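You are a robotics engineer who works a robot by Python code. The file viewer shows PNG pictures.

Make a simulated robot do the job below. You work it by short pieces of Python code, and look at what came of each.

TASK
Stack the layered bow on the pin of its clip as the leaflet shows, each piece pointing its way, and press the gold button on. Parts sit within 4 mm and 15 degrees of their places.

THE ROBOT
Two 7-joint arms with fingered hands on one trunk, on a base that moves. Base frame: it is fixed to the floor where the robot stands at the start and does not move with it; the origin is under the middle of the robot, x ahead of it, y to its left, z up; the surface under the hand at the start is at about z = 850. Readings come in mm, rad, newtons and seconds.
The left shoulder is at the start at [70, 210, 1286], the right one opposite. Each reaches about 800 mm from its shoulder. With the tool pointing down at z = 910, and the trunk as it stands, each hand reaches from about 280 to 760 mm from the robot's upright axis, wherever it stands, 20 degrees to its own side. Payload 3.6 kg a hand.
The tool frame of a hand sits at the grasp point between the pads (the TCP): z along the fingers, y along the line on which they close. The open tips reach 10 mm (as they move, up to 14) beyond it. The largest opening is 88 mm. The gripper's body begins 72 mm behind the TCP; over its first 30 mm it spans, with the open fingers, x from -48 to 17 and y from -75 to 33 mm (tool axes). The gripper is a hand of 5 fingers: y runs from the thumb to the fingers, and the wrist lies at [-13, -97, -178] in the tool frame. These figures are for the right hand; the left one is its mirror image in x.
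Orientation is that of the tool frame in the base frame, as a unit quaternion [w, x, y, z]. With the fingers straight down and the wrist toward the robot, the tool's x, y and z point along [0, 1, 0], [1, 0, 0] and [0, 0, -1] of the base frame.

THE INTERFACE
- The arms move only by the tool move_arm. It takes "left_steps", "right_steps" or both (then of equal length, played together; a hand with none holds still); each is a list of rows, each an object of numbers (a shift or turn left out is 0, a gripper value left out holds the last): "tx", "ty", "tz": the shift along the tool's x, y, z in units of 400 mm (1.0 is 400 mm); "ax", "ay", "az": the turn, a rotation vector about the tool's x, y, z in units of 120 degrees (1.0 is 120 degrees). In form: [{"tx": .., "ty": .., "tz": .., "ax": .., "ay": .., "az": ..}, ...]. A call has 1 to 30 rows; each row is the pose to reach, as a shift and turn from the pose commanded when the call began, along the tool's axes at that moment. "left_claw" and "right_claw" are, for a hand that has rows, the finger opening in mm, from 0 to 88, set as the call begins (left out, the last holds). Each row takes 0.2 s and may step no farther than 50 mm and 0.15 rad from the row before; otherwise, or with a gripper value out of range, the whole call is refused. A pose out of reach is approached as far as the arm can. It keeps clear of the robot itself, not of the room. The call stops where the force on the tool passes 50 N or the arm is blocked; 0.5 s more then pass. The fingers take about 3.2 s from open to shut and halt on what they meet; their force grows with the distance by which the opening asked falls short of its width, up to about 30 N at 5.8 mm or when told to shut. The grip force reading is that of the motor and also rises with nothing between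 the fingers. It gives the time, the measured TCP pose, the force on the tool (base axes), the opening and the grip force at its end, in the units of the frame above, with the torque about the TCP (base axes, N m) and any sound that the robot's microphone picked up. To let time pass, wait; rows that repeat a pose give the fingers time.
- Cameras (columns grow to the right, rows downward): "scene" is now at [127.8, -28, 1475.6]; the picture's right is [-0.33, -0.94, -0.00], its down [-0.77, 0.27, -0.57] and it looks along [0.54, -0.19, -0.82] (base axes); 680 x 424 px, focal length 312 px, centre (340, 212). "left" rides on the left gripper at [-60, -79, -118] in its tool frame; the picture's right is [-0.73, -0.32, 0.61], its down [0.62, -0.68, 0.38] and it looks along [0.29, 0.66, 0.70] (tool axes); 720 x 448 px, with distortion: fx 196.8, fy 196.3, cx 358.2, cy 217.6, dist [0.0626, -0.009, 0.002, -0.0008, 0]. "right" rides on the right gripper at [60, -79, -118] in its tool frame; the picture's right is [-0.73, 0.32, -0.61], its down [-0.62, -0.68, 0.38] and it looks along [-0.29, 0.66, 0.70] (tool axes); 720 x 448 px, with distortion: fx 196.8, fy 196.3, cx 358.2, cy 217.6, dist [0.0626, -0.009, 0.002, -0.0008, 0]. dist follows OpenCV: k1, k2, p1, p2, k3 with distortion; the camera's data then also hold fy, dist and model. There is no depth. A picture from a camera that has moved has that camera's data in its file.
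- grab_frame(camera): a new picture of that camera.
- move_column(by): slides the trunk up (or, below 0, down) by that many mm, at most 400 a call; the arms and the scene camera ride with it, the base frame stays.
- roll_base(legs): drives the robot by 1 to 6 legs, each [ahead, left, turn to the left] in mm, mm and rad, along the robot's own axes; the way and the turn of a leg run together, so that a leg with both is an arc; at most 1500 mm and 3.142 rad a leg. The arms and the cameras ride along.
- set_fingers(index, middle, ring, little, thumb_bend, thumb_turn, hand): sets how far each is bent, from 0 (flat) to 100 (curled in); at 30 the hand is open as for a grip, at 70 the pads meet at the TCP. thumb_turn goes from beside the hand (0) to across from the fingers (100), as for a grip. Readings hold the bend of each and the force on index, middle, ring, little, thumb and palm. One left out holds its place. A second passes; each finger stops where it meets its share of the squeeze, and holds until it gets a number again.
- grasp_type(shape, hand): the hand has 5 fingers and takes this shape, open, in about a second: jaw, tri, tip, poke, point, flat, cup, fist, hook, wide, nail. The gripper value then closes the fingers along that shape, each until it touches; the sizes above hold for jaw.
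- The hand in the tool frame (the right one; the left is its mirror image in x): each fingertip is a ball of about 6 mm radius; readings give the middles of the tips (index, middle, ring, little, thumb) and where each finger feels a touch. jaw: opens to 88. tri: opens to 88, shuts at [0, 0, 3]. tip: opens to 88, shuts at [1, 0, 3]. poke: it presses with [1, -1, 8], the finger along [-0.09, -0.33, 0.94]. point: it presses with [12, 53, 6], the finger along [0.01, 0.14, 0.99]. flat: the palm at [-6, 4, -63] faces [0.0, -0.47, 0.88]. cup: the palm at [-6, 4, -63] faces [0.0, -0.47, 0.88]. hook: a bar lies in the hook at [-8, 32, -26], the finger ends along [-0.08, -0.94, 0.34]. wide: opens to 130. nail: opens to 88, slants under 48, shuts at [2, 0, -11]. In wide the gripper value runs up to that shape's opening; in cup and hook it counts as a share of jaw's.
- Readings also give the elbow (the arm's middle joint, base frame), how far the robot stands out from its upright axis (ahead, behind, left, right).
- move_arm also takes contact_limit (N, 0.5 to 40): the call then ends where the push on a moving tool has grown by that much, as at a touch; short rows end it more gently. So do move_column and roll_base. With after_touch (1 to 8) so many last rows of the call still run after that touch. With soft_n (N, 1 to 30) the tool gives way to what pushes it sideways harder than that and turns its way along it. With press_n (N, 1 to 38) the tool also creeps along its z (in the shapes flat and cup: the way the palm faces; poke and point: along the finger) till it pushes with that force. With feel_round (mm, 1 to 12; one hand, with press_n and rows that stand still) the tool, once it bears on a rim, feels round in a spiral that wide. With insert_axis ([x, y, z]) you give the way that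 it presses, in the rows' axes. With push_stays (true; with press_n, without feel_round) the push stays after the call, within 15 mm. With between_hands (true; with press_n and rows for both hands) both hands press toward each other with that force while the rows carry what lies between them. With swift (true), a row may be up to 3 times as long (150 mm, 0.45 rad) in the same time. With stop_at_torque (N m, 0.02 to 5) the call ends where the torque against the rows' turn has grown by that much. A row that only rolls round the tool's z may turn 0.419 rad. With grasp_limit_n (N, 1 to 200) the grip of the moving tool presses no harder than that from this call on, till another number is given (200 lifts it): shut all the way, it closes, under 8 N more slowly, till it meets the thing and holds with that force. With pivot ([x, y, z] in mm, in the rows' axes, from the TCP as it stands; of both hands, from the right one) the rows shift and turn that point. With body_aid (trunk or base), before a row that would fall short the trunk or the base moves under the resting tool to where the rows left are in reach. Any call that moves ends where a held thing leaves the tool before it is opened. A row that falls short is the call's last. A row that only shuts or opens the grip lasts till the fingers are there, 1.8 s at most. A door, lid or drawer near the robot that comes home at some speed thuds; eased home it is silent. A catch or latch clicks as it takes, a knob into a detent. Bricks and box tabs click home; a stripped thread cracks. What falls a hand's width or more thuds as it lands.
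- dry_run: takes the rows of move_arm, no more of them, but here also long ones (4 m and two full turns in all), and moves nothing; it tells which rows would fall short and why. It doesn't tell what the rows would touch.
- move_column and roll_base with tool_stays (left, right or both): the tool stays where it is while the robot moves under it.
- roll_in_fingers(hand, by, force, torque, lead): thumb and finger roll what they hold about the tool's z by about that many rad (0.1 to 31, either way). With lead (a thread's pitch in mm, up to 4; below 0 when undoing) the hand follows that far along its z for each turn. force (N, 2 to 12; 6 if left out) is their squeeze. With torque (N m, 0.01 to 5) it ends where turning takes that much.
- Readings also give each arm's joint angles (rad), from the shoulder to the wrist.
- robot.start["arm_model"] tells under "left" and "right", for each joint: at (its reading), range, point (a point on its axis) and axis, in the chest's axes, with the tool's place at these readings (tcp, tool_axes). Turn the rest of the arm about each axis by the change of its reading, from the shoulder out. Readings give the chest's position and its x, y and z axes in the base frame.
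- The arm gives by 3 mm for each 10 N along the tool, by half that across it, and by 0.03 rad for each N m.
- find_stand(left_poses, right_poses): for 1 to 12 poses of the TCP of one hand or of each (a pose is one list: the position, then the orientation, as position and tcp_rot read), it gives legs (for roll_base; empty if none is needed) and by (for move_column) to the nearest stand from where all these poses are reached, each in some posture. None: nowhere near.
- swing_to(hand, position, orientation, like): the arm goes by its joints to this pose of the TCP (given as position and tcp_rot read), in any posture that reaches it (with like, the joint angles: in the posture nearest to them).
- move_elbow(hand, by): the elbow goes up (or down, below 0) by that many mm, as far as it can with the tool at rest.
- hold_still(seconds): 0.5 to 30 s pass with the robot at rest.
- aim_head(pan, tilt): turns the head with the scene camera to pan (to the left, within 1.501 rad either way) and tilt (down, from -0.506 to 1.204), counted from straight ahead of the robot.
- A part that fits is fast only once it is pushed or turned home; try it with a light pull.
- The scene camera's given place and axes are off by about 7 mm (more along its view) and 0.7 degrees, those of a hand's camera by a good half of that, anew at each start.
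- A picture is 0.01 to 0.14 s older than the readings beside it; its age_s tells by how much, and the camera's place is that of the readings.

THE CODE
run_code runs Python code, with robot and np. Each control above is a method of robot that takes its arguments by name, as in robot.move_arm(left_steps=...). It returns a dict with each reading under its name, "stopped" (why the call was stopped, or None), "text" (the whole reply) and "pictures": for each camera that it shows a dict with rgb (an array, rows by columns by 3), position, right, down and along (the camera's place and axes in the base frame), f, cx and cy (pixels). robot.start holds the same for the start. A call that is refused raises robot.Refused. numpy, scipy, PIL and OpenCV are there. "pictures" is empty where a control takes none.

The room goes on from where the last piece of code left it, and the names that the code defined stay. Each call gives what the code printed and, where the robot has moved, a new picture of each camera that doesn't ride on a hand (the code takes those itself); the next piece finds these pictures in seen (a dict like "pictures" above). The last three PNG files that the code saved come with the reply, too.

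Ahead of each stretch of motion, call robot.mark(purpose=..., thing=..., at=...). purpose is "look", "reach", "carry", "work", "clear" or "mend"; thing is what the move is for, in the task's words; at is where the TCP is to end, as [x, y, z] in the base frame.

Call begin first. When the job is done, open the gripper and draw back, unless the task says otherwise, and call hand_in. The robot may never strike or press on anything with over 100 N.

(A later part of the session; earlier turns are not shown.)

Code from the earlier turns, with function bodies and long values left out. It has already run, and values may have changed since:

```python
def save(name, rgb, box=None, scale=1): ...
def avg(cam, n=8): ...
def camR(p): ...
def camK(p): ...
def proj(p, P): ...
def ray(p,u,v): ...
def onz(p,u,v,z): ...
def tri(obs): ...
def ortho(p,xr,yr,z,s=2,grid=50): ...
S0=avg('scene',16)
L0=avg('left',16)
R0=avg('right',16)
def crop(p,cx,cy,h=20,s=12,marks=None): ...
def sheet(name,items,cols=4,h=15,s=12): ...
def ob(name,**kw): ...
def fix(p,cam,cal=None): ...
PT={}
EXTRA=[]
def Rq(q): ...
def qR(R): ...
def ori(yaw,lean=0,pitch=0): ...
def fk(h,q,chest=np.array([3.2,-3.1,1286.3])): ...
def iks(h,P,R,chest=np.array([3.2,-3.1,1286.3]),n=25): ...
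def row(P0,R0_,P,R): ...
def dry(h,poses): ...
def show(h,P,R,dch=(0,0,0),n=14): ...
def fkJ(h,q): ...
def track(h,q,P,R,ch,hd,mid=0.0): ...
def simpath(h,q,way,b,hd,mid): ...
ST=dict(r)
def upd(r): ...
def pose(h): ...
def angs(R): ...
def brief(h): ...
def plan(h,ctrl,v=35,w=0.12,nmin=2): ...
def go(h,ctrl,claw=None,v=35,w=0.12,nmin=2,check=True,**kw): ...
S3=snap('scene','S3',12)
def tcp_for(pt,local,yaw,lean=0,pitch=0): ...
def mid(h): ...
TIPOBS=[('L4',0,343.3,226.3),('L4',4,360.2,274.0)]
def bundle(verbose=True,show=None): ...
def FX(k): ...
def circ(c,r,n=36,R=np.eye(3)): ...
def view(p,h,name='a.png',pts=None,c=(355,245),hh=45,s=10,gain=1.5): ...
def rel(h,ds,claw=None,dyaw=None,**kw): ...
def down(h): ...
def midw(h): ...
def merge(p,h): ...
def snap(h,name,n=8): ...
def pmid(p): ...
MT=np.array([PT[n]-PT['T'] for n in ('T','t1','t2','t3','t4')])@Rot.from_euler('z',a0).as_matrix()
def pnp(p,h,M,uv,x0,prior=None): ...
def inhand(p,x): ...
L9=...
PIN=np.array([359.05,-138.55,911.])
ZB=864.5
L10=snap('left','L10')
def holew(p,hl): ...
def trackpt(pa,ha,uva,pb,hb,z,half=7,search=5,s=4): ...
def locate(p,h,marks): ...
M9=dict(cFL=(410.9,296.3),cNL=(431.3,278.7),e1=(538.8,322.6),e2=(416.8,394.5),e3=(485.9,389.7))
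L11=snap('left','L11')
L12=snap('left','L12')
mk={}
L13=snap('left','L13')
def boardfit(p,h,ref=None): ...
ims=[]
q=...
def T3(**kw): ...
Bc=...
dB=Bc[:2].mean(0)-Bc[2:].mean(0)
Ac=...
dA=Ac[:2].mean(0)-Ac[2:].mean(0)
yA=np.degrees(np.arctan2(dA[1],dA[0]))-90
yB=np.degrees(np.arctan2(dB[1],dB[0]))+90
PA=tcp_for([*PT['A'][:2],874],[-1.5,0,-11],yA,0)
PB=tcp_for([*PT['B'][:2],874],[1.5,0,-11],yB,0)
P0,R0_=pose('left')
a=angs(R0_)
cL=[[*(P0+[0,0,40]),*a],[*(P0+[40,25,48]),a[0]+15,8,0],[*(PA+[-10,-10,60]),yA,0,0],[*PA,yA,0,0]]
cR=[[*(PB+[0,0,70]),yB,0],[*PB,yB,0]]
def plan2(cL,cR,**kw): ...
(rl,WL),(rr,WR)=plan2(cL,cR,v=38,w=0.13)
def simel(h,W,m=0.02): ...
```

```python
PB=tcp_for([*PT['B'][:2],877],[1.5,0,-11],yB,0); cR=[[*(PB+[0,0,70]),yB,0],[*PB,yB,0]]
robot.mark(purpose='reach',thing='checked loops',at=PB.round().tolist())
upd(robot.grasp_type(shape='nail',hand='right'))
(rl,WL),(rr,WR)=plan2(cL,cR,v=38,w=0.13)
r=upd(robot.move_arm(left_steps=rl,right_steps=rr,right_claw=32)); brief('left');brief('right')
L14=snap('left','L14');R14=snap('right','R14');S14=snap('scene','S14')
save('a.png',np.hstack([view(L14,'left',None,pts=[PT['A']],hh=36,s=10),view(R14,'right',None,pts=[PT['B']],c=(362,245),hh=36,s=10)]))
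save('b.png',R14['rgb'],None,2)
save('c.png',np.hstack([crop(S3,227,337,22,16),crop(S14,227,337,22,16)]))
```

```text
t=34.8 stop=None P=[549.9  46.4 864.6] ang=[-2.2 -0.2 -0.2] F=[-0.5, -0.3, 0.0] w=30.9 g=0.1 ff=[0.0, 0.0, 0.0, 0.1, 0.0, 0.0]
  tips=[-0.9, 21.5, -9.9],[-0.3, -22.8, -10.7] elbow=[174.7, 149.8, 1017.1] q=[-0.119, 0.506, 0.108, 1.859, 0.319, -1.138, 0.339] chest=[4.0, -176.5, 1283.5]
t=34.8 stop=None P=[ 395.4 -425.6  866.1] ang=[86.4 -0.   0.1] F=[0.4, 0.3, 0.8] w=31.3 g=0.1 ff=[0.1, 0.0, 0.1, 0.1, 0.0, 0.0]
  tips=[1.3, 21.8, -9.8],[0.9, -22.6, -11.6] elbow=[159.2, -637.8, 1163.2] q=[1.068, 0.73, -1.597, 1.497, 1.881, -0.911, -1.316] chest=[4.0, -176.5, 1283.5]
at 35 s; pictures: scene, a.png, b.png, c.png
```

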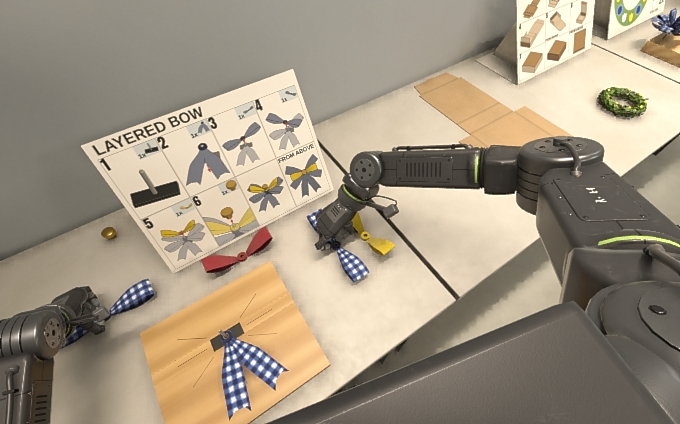

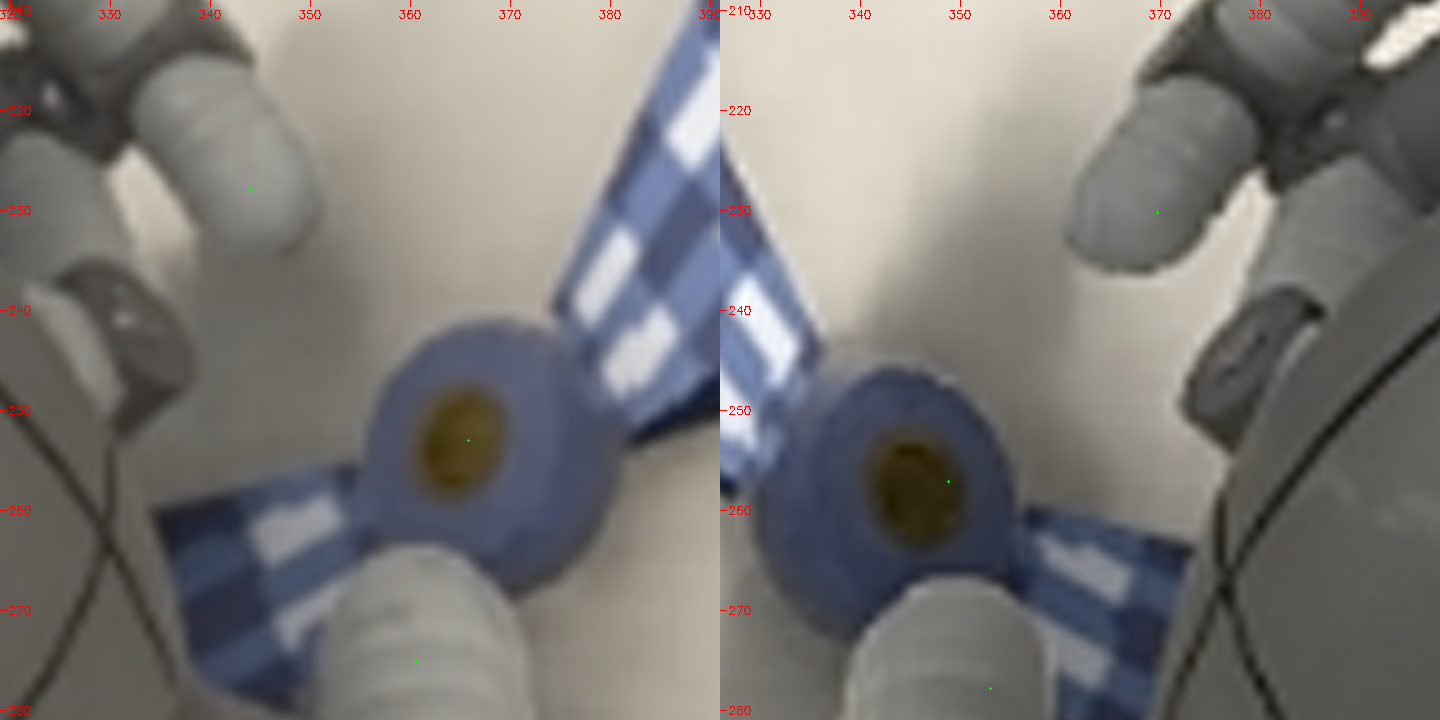

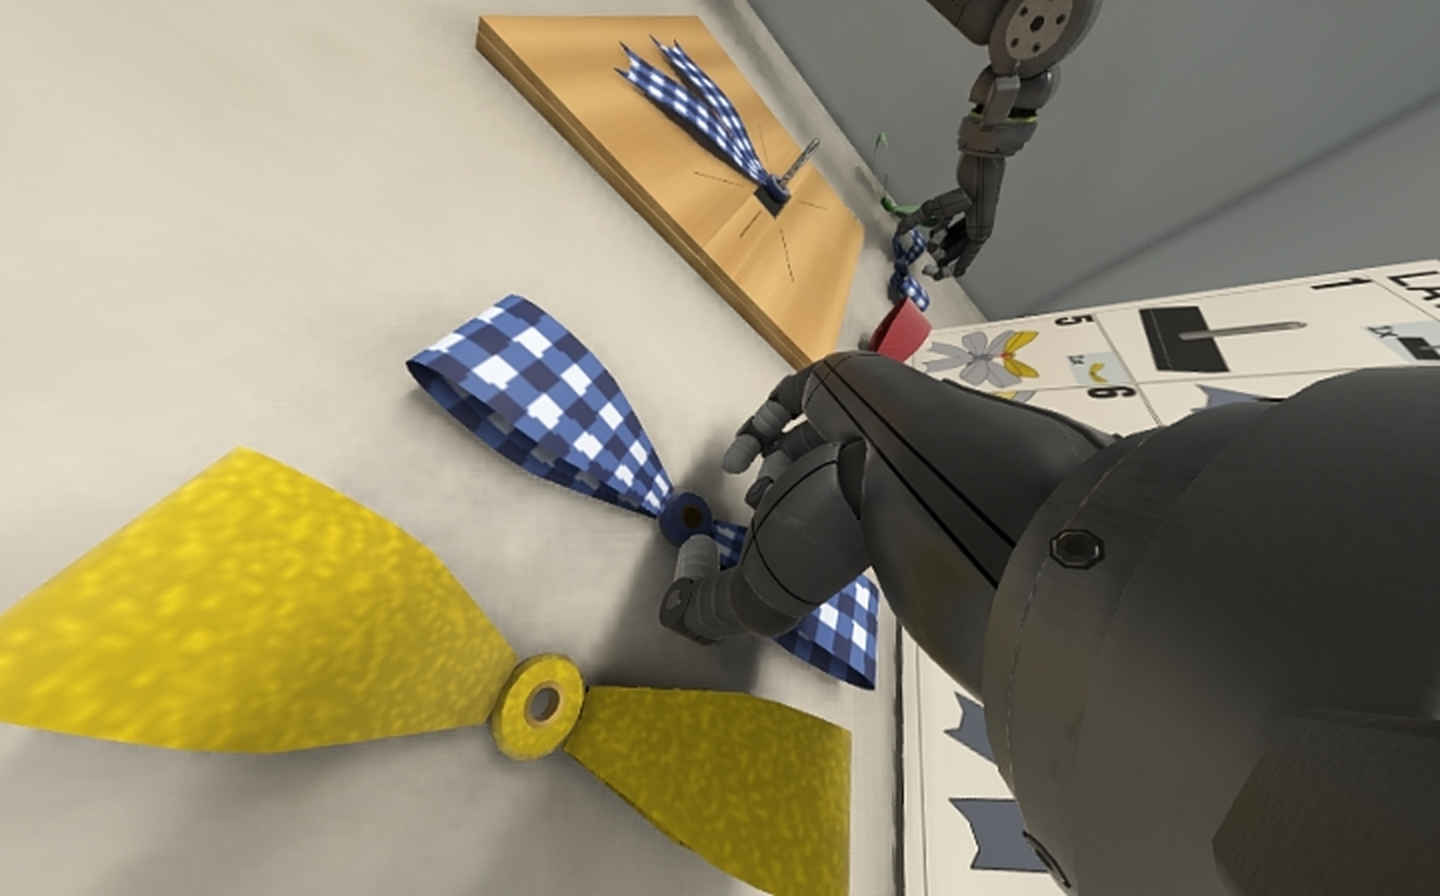

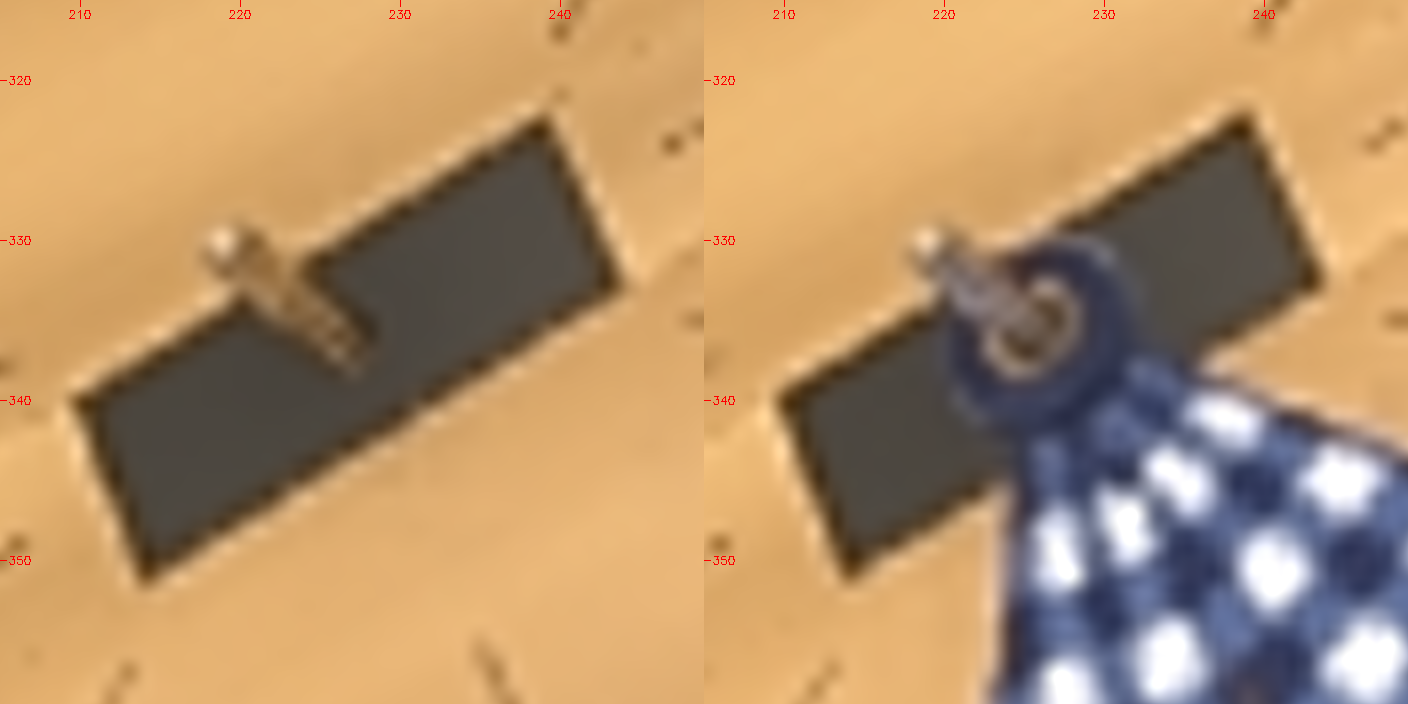

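```python
def gam(p,g=1.5): q=dict(p);q['rgb']=(255*(p['rgb']/255.)**(1/g)).astype(np.uint8);return q
sheet('a.png',[(R14,271,352),(R14,240,15),(R14,350,15),(R14,403,82),(R14,347,86),(R14,396,140),(R14,380,112),(R14,204,182),(R14,256,147),(R0,36,326),(R0,110,289),(R0,146,252)])
save('b.png',L14['rgb'],None,2)
```

```text
at 35 s; pictures: a.png, b.png
```

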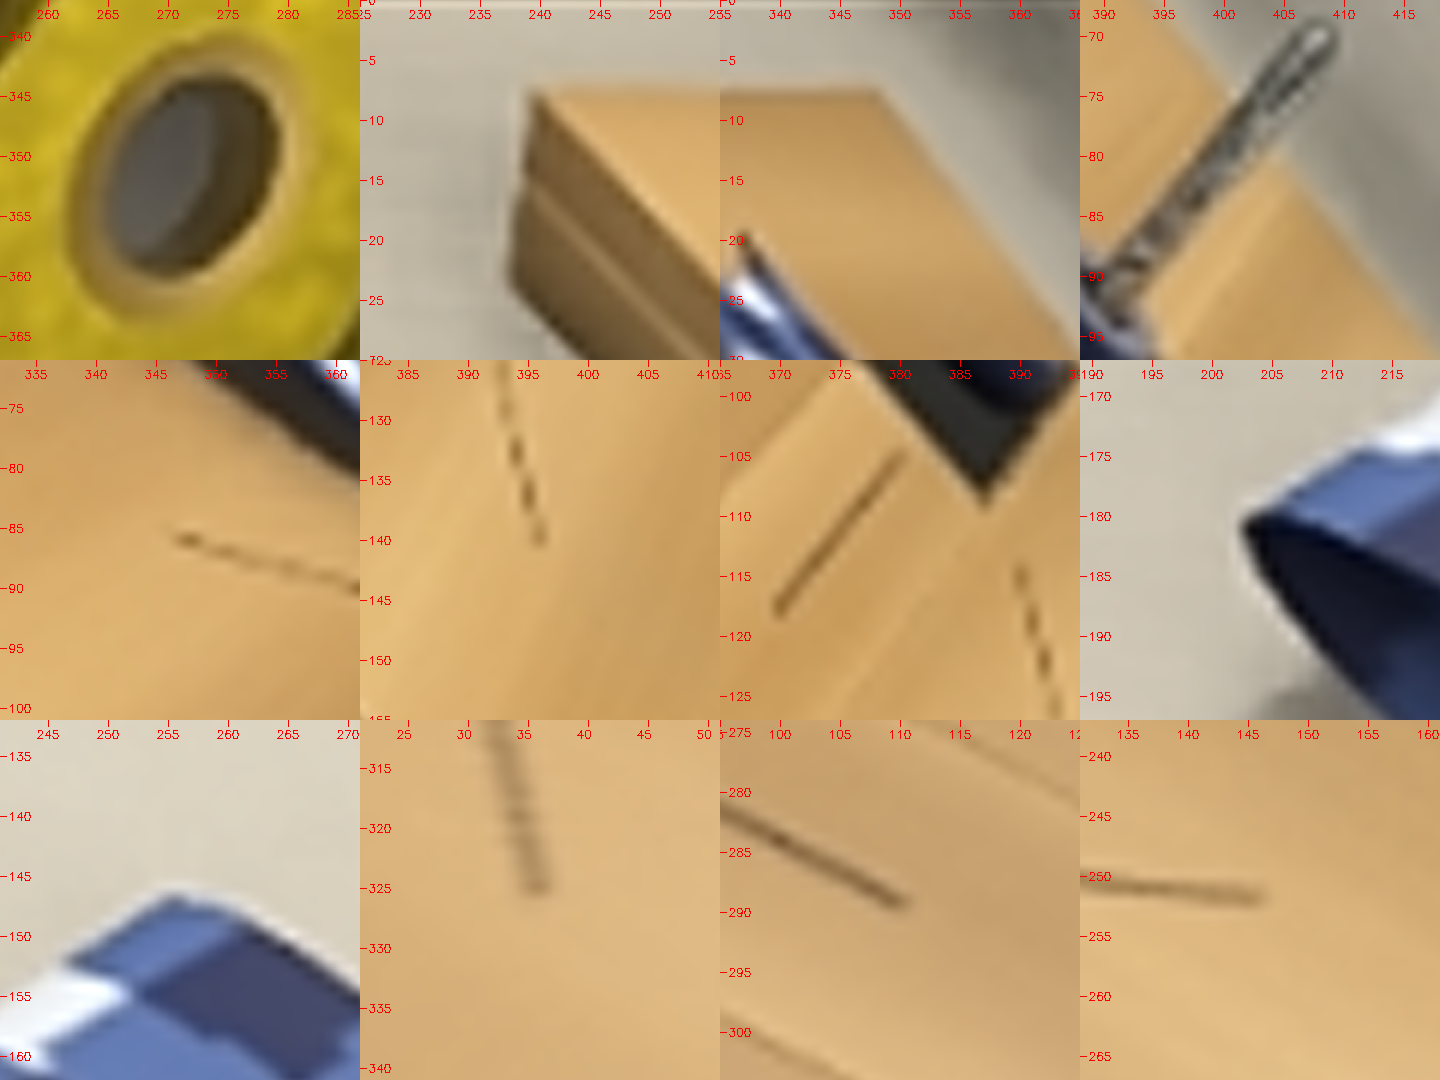

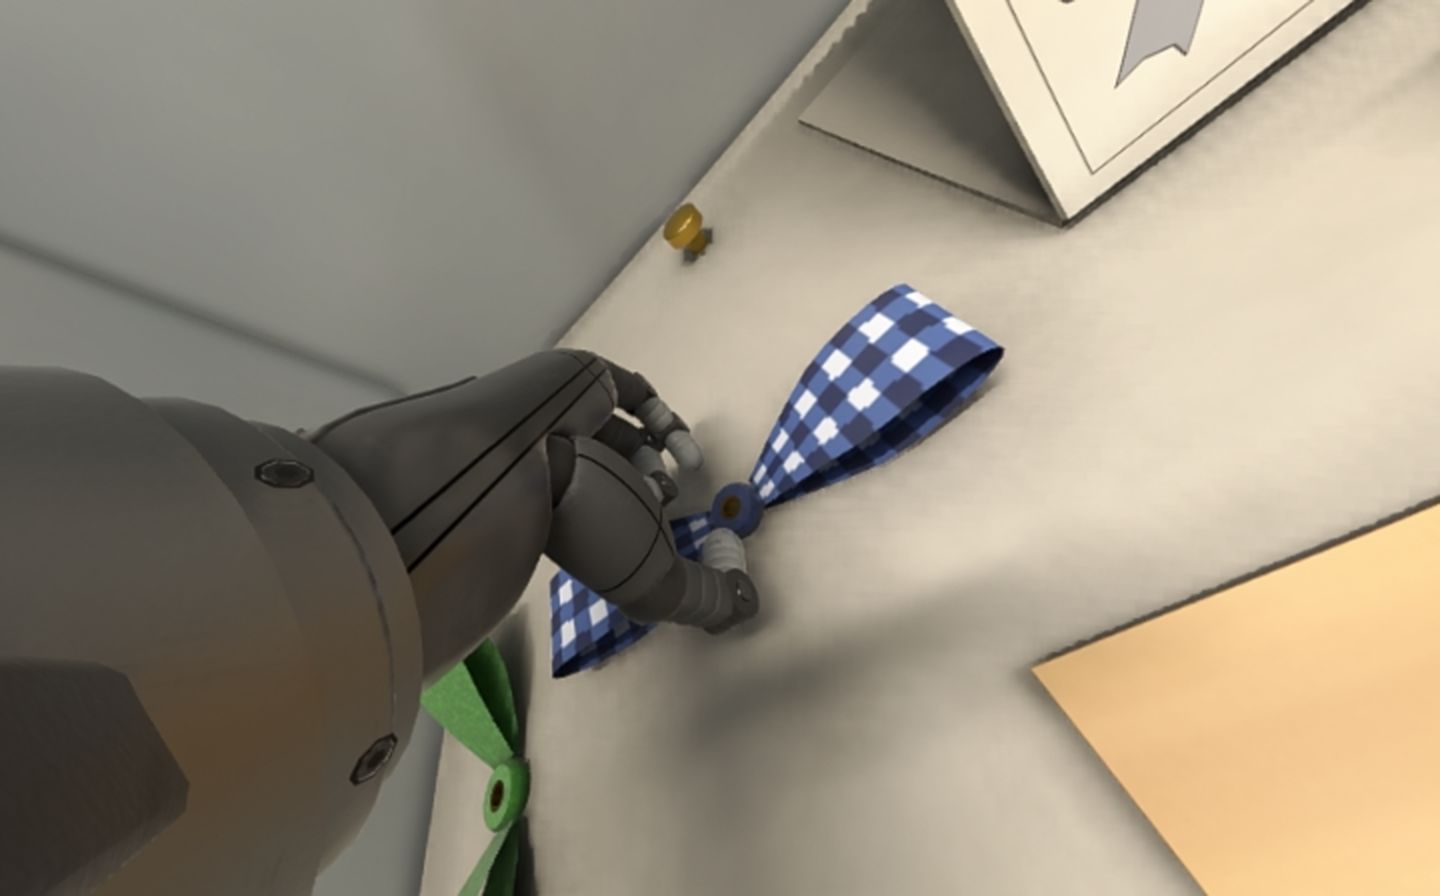

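```python
EXTRA[0]=lambda P,c:np.array([P['B'][2]-P['A'][2],P['G'][2]-P['Y'][2],P['Red'][2]-P['Y'][2]])/0.5
ob('B',R14=(345.5,258.0,.3));ob('Y',R14=(271.8,351.7,.4));ob('bNR',R14=(239.5,7.4,.7));ob('cFR',R14=(387,109.2,.6))
ob('f1',R14=(346.3,85.8,.7),R0=(36,325.7,.8));ob('f2',R14=(369.6,118.4,.6),R0=(110.6,289.5,.6));ob('f3',R14=(396.1,140.6,.7),R0=(146.4,251.9,.6))
ob('pint',R14=(408.6,68.8,.6))
ob('A',L14=(365.0,253.4,.3));ob('bFL',L14=(515.3,334,.7));ob('G',L14=(248.3,397.5,.6));ob('lL',L14=(545.8,86.6,.7))
EXTRA.append(lambda P,c:np.array([P[n][2]-P['cFR'][2] for n in ('f1','f2','f3')])/0.4)
EXTRA.append(lambda P,c:(P['pint']-P['pin0'])[:2]/0.1)
PT['pint']=PIN.copy()
TIPOBS+=[('R14',0,367.6,229.4),('R14',4,348.8,276.0),('L14',0,344.2,227.3),('L14',4,360.8,273.2)]
bundle(show=['A','B','Y','G','pint','pin0','cFL','cNL','cFR','cNR','f1','f2','f3','bNR','bFL','lL'])
for n in ('e1','e2','e3','f1','f2','f3'): d=PT[n]-PT['pin0']; print(n,np.linalg.norm(d).round(1),np.degrees(np.arctan2(d[1],d[0])).round(1))
HB=onz(fix(R14,'right'),345.5,258,PT['B'][2]);HA=onz(fix(L14,'left'),365,253.4,PT['A'][2])
print(HB,pmid(R14),HA,pmid(L14))
save('a.png',np.hstack([view(L14,'left',None,pts=np.vstack([circ(HA,10.5),circ(HA-[0,0,7],10.5)]),c=(365,255),hh=24,s=15),view(R14,'right',None,pts=np.vstack([circ(HB,10.5),circ(HB-[0,0,7],10.5)]),c=(348,258),hh=24,s=15)]))
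```

```text
scene [ -3.   -0.8 -20.3] [ 0.07  0.32 -0.38]
left [ 2.6  1.  -4.5] [ 0.06  0.35 -0.25]
right [ 3.5  0.1 -3.6] [-0.24  0.33 -0.11]
A [549.5  44.2 859.4] [0.6 0.5 0.8] [('S0', [-0.1, -0.3]), ('L0', [-0.0, 0.2]), ('R0', [-0.1, 0.0]), ('L14', [0.1, -0.1])]
B [ 395.6 -426.6  859.3] [0.7 0.7 0.9] [('S0', [0.0, 0.0]), ('R0', [0.2, 0.0]), ('R14', [0.0, -0.0])]
G [514.9 201.5 858.9] [0.6 0.7 1. ] [('S0', [0.0, 0.0]), ('L0', [0.0, -0.1]), ('L14', [-0.1, 0.3])]
Y [ 374.8 -496.6  858.9] [0.7 0.8 1. ] [('S0', [0.1, 0.2]), ('R0', [-0.1, -0.1]), ('R14', [0.0, 0.0])]
bFL [466.9  -5.  864.4] [0.6 0.6 1. ] [('S0', [-0.2, -0.0]), ('R0', [0.2, -0.2]), ('L14', [0.0, 0.0])]
bNR [ 200.8 -269.6  864.4] [0.9 1.  0.9] [('L9', [0.0, 0.3]), ('S0', [0.0, -0.2]), ('R14', [0.0, -0.3])]
cFL [ 372.6 -109.3  864.5] [0.7 0.6 0.9] [('S0', [0.1, 0.2]), ('S3', [0.1, 0.3]), ('L9', [-0.1, 0.2])]
cFR [ 369.1 -170.   864.5] [0.6 0.7 0.9] [('S0', [0.2, -0.1]), ('R0', [-0.2, -0.1]), ('S3', [-0.1, -0.0]), ('R14', [0.1, 0.1])]
cNL [ 348.1 -107.7  864.5] [0.7 0.6 0.9] [('S0', [0.0, -0.1]), ('S3', [-0.1, -0.1]), ('L9', [0.1, 0.0])]
cNR [ 344.7 -168.8  864.3] [0.6 0.7 1. ] [('S0', [0.1, 0.0]), ('R0', [-0.2, -0.3]), ('S3', [0.2, -0.2])]
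f1 [ 306.2 -218.2  864.5] [0.7 0.9 0.9] [('R14', [-0.4, -0.1]), ('R0', [0.0, -0.3])]
f2 [ 352.9 -233.9  864.5] [0.7 0.8 0.9] [('R14', [-0.2, -0.2]), ('R0', [0.1, -0.2])]
f3 [ 401.3 -223.9  864.5] [0.8 0.9 0.9] [('R14', [-0.5, -0.0]), ('R0', [0.1, -0.2])]
lL [ 558.2 -109.2  861.2] [0.9 0.7 1.2] [('S0', [-0.0, -0.1]), ('R0', [-0.0, 0.0]), ('L14', [0.0, 0.0])]
pin0 [ 358.7 -138.8  864.5] [0.6 0.5 0.9] [('L9', [0.1, -0.5]), ('R0', [0.3, 1.0])]
pint [ 358.6 -138.8  911.9] [0.6 0.5 1.4] [('R14', [0.8, 0.6])]
e1 94.9 116.5
e2 94.8 56.3
e3 94.8 86.5
f1 95.2 -123.4
f2 95.3 -93.5
f3 95.2 -63.4
[ 395.63012871 -426.69105823  859.28047787] [ 395.47386615 -425.43843806  877.26896405] [549.53374553  44.50438196 859.40228894] [549.66277735  45.72075754 875.14931299]
at 35 s; pictures: a.png
```

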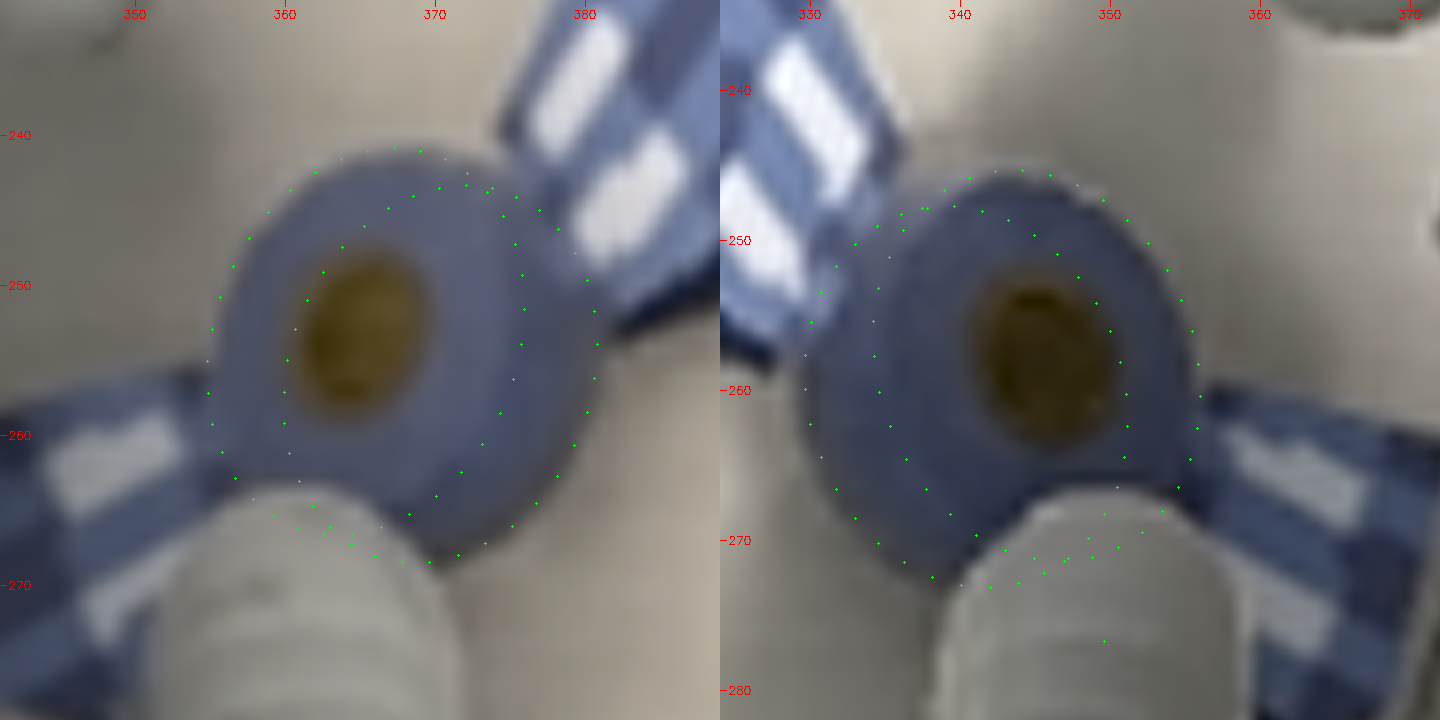

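```python
def rel2(dl,dr,**kw):
    a={}
    for h,ds in (('left',dl),('right',dr)):
        P0,R0_=pose(h); a[h+'_steps']=[{k:float(x) for k,x in row(P0,R0_,P0+np.array(d,float),R0_).items()} for d in ds]
    r=upd(robot.move_arm(**a,**kw)); brief('left');brief('right'); return r
GL={'left':np.array([-1.7,-0.8,-11]),'right':np.array([1.9,-0.8,-11])}
dl=(HA-holew(L14,GL['left']))*[1,1,0]; dr=(HB-holew(R14,GL['right']))*[1,1,0]; print(dl,dr)
fr=[.2,.55,.85,1,1,1,1,1]
robot.mark(purpose='reach',thing='checked loops',at=(pose('right')[0]+dr-[0,0,20]).round().tolist())
r=rel2([dl*min(1,2*f)-[0,0,11.5*f] for f in fr],[dr*min(1,2*f)-[0,0,13.5*f] for f in fr],press_n=3)
L15=snap('left','L15');R15=snap('right','R15');print(pmid(L15),pmid(R15))
save('a.png',np.hstack([view(L15,'left',None,pts=[holew(L15,GL['left']+[0,0,-2.3])],c=(352,248),hh=36,s=10),view(R15,'right',None,pts=[holew(R15,GL['right']+[0,0,-2.3])],c=(360,248),hh=36,s=10)]))
```

```text
[ 0.06491123 -0.1250928  -0.        ] [ 0.97880782 -0.90282317 -0.        ]
t=37.1 stop=None P=[550.6  46.2 845.1] ang=[-2.2 -0.2 -0.2] F=[0.0, 0.2, 1.4] w=32.2 g=0.0 ff=[1.0, 0.1, 0.0, 0.1, 0.0, 0.1]
  tips=[-0.8, 22.2, -11.5],[-0.8, -23.6, -12.1] elbow=[169.6, 145.5, 1011.6] q=[-0.12, 0.489, 0.094, 1.803, 0.304, -1.077, 0.33] chest=[3.6, -176.6, 1283.5]
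t=37.1 stop=None P=[ 397.  -425.6  846.2] ang=[86.4  0.   0. ] F=[-0.3, 0.0, 1.2] w=31.4 g=0.0 ff=[0.9, 0.0, 0.1, 0.1, 0.1, 0.1]
  tips=[1.3, 21.8, -9.8],[0.9, -22.6, -11.6] elbow=[158.7, -627.9, 1149.6] q=[1.026, 0.698, -1.59, 1.433, 1.885, -0.901, -1.367] chest=[3.6, -176.6, 1283.5]
[549.39328789  45.78250588 857.1953857 ] [ 395.99998109 -425.70007714  856.36569797]
at 37 s; pictures: scene, a.png
```

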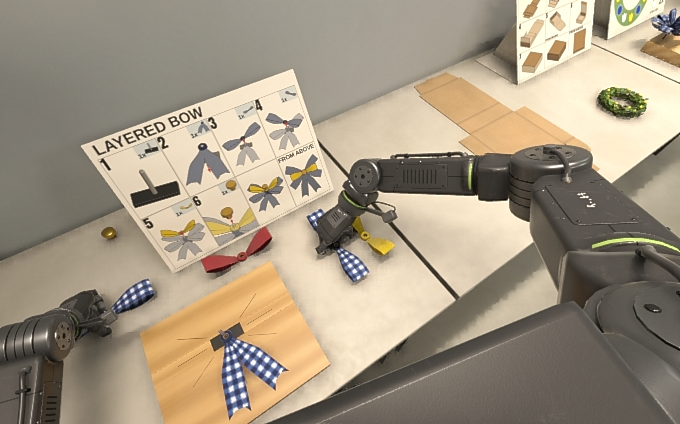

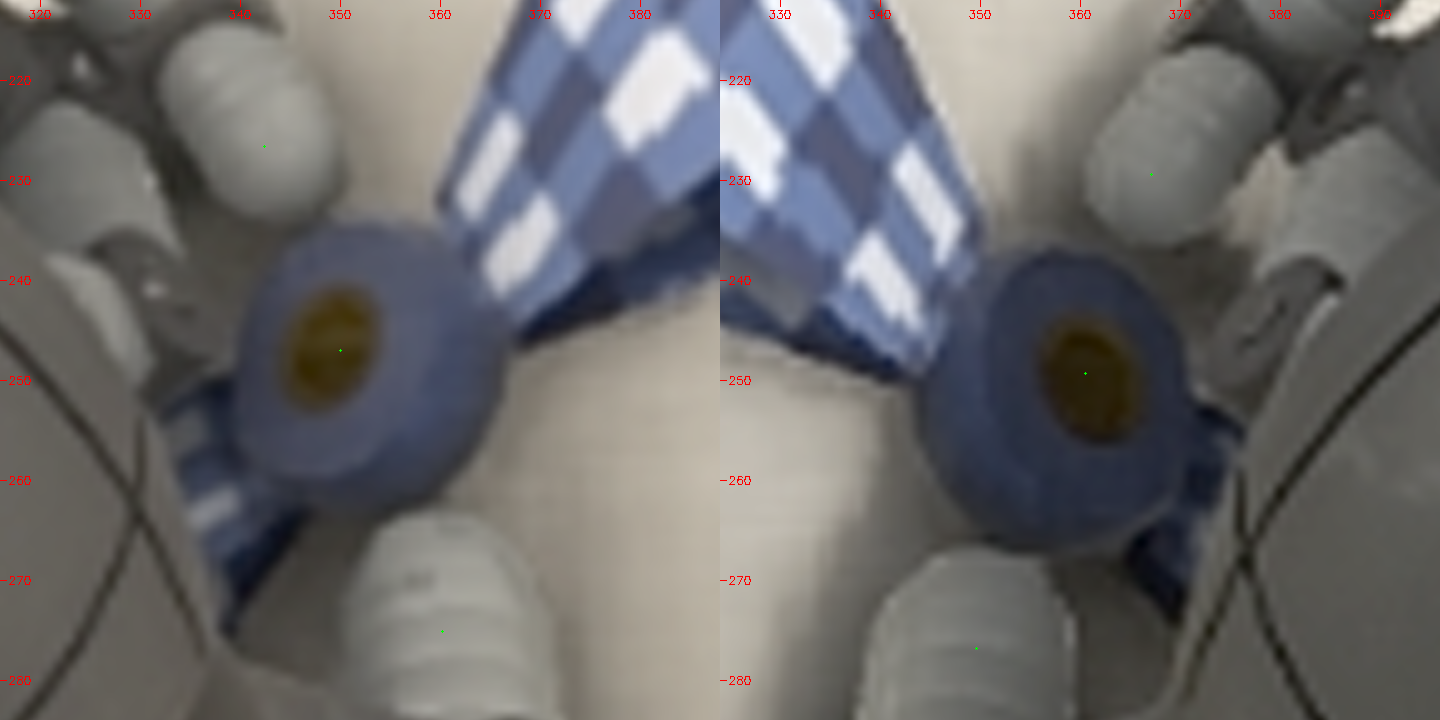

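```python
r=rel2([[0,0,0]]*4,[[0,0,0]]*4,left_claw=0,right_claw=0,press_n=2.5,grasp_limit_n=6)
L16=snap('left','L16');R16=snap('right','R16');print(pmid(L16),pmid(R16))
save('a.png',np.hstack([view(L16,'left',None,c=(352,248),hh=36,s=10),view(R16,'right',None,c=(360,248),hh=36,s=10)]))
save('b.png',np.vstack([R15['rgb'],R16['rgb']]),None,1.5)
```

```text
t=39.8 stop=None P=[550.1  46.4 844.9] ang=[-2.2 -0.1 -0.2] F=[1.0, 0.2, 2.5] w=18.5 g=5.6 ff=[7.9, 0.0, 0.0, 0.0, 5.3, 0.0]
  tips=[-2.1, 13.7, -11.7],[-1.9, -16.6, -11.6] elbow=[169.7, 145.4, 1011.9] q=[-0.122, 0.487, 0.093, 1.803, 0.302, -1.075, 0.33] chest=[3.5, -176.4, 1283.5]
t=39.8 stop=None P=[ 395.3 -426.2  844.8] ang=[86.4  0.   0. ] F=[0.8, 0.2, 3.3] w=17.1 g=6.4 ff=[8.4, 0.0, 0.0, 0.0, 6.3, 0.0]
  tips=[3.5, 13.3, -10.7],[2.1, -16.4, -10.6] elbow=[158.7, -627.9, 1149.6] q=[1.025, 0.698, -1.588, 1.429, 1.885, -0.901, -1.37] chest=[3.5, -176.4, 1283.5]
[548.47523421  44.52099944 856.16716036] [ 393.39589191 -427.10805598  855.84562164]
at 40 s; pictures: scene, a.png, b.png
```

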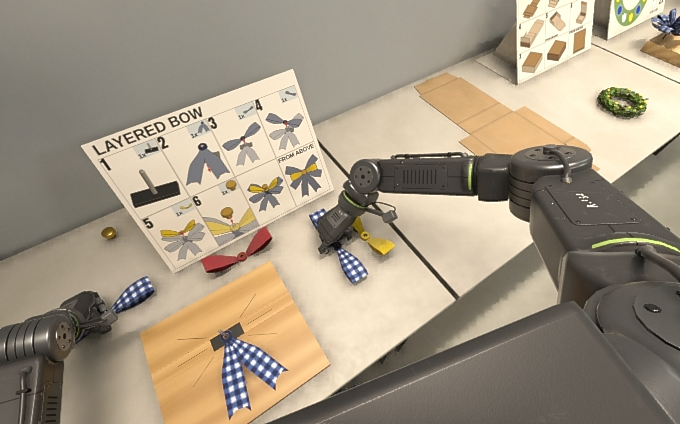

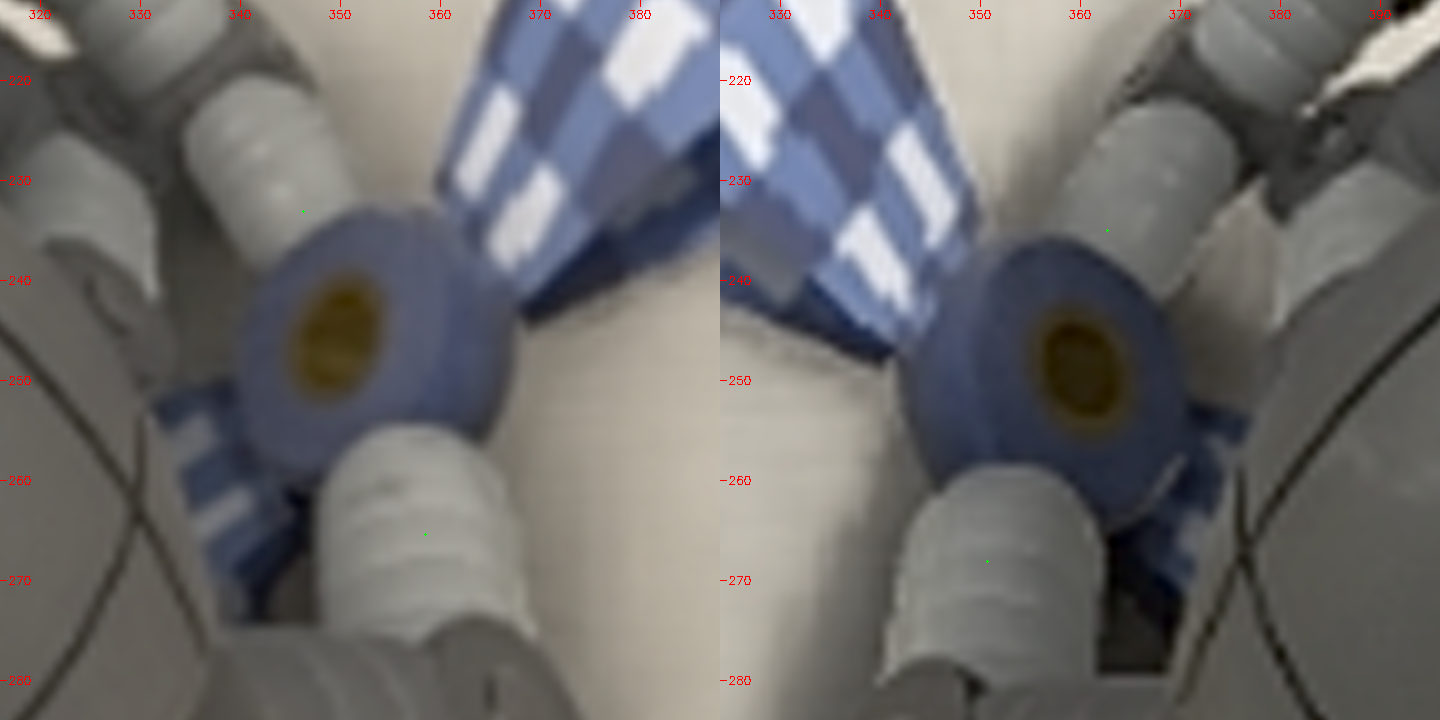

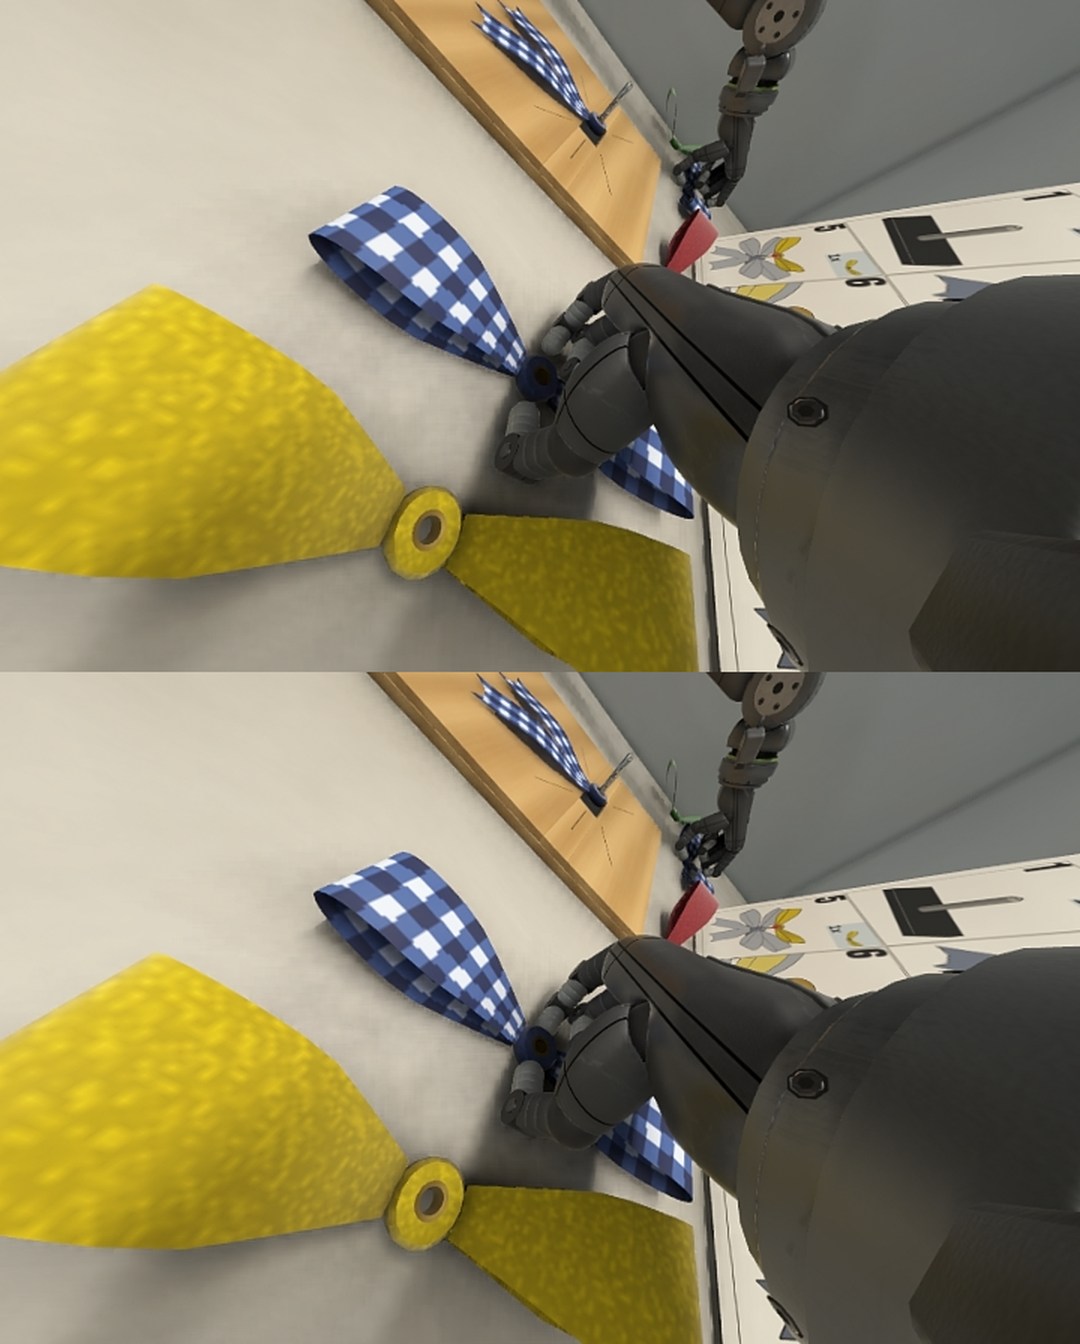

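```python
PIN=np.array([*PT['pin0'][:2],911.])
P0,R0_=pose('right');a=angs(R0_)
Pt=tcp_for([*PIN[:2],931],[2,-1,-13.5],26.5,0)
robot.mark(purpose='carry',thing='first checked loop',at=Pt.round().tolist())
r=go('right',[[*(P0+[0,0,70]),*a],[*(P0+[-10,70,84]),a[0]-15,0,0],[*Pt,26.5,0,0]],v=28,w=0.11)
R17=snap('right','R17');S17=snap('scene','S17');print(pmid(R17))
view(R17,'right',pts=[PIN,PT['pin0']]+[PT[n] for n in ('cFR','cNR')],c=(340,262),hh=48,s=11)
save('b.png',R17['rgb'],None,2)
save('c.png',ortho(fix(S17,'scene'),(230,480),(-290,0),940,4))
```

```text
t=43.7 stop=None P=[ 361.3 -139.3  916.4] ang=[26.9  0.1 -0.1] F=[0.3, 0.1, -0.3] w=15.4 g=5.8 ff=[6.0, 0.0, 0.0, 0.1, 5.9, 0.1]
  tips=[3.0, 12.6, -9.3],[2.4, -15.4, -11.4] elbow=[212.0, -479.4, 1072.4] q=[0.815, 0.15, -1.571, 1.934, 0.295, -1.34, 0.979] chest=[4.5, -175.5, 1283.9]
[ 358.41567939 -138.05339462  926.55477212]
at 44 s; pictures: scene, a.png, b.png, c.png
```

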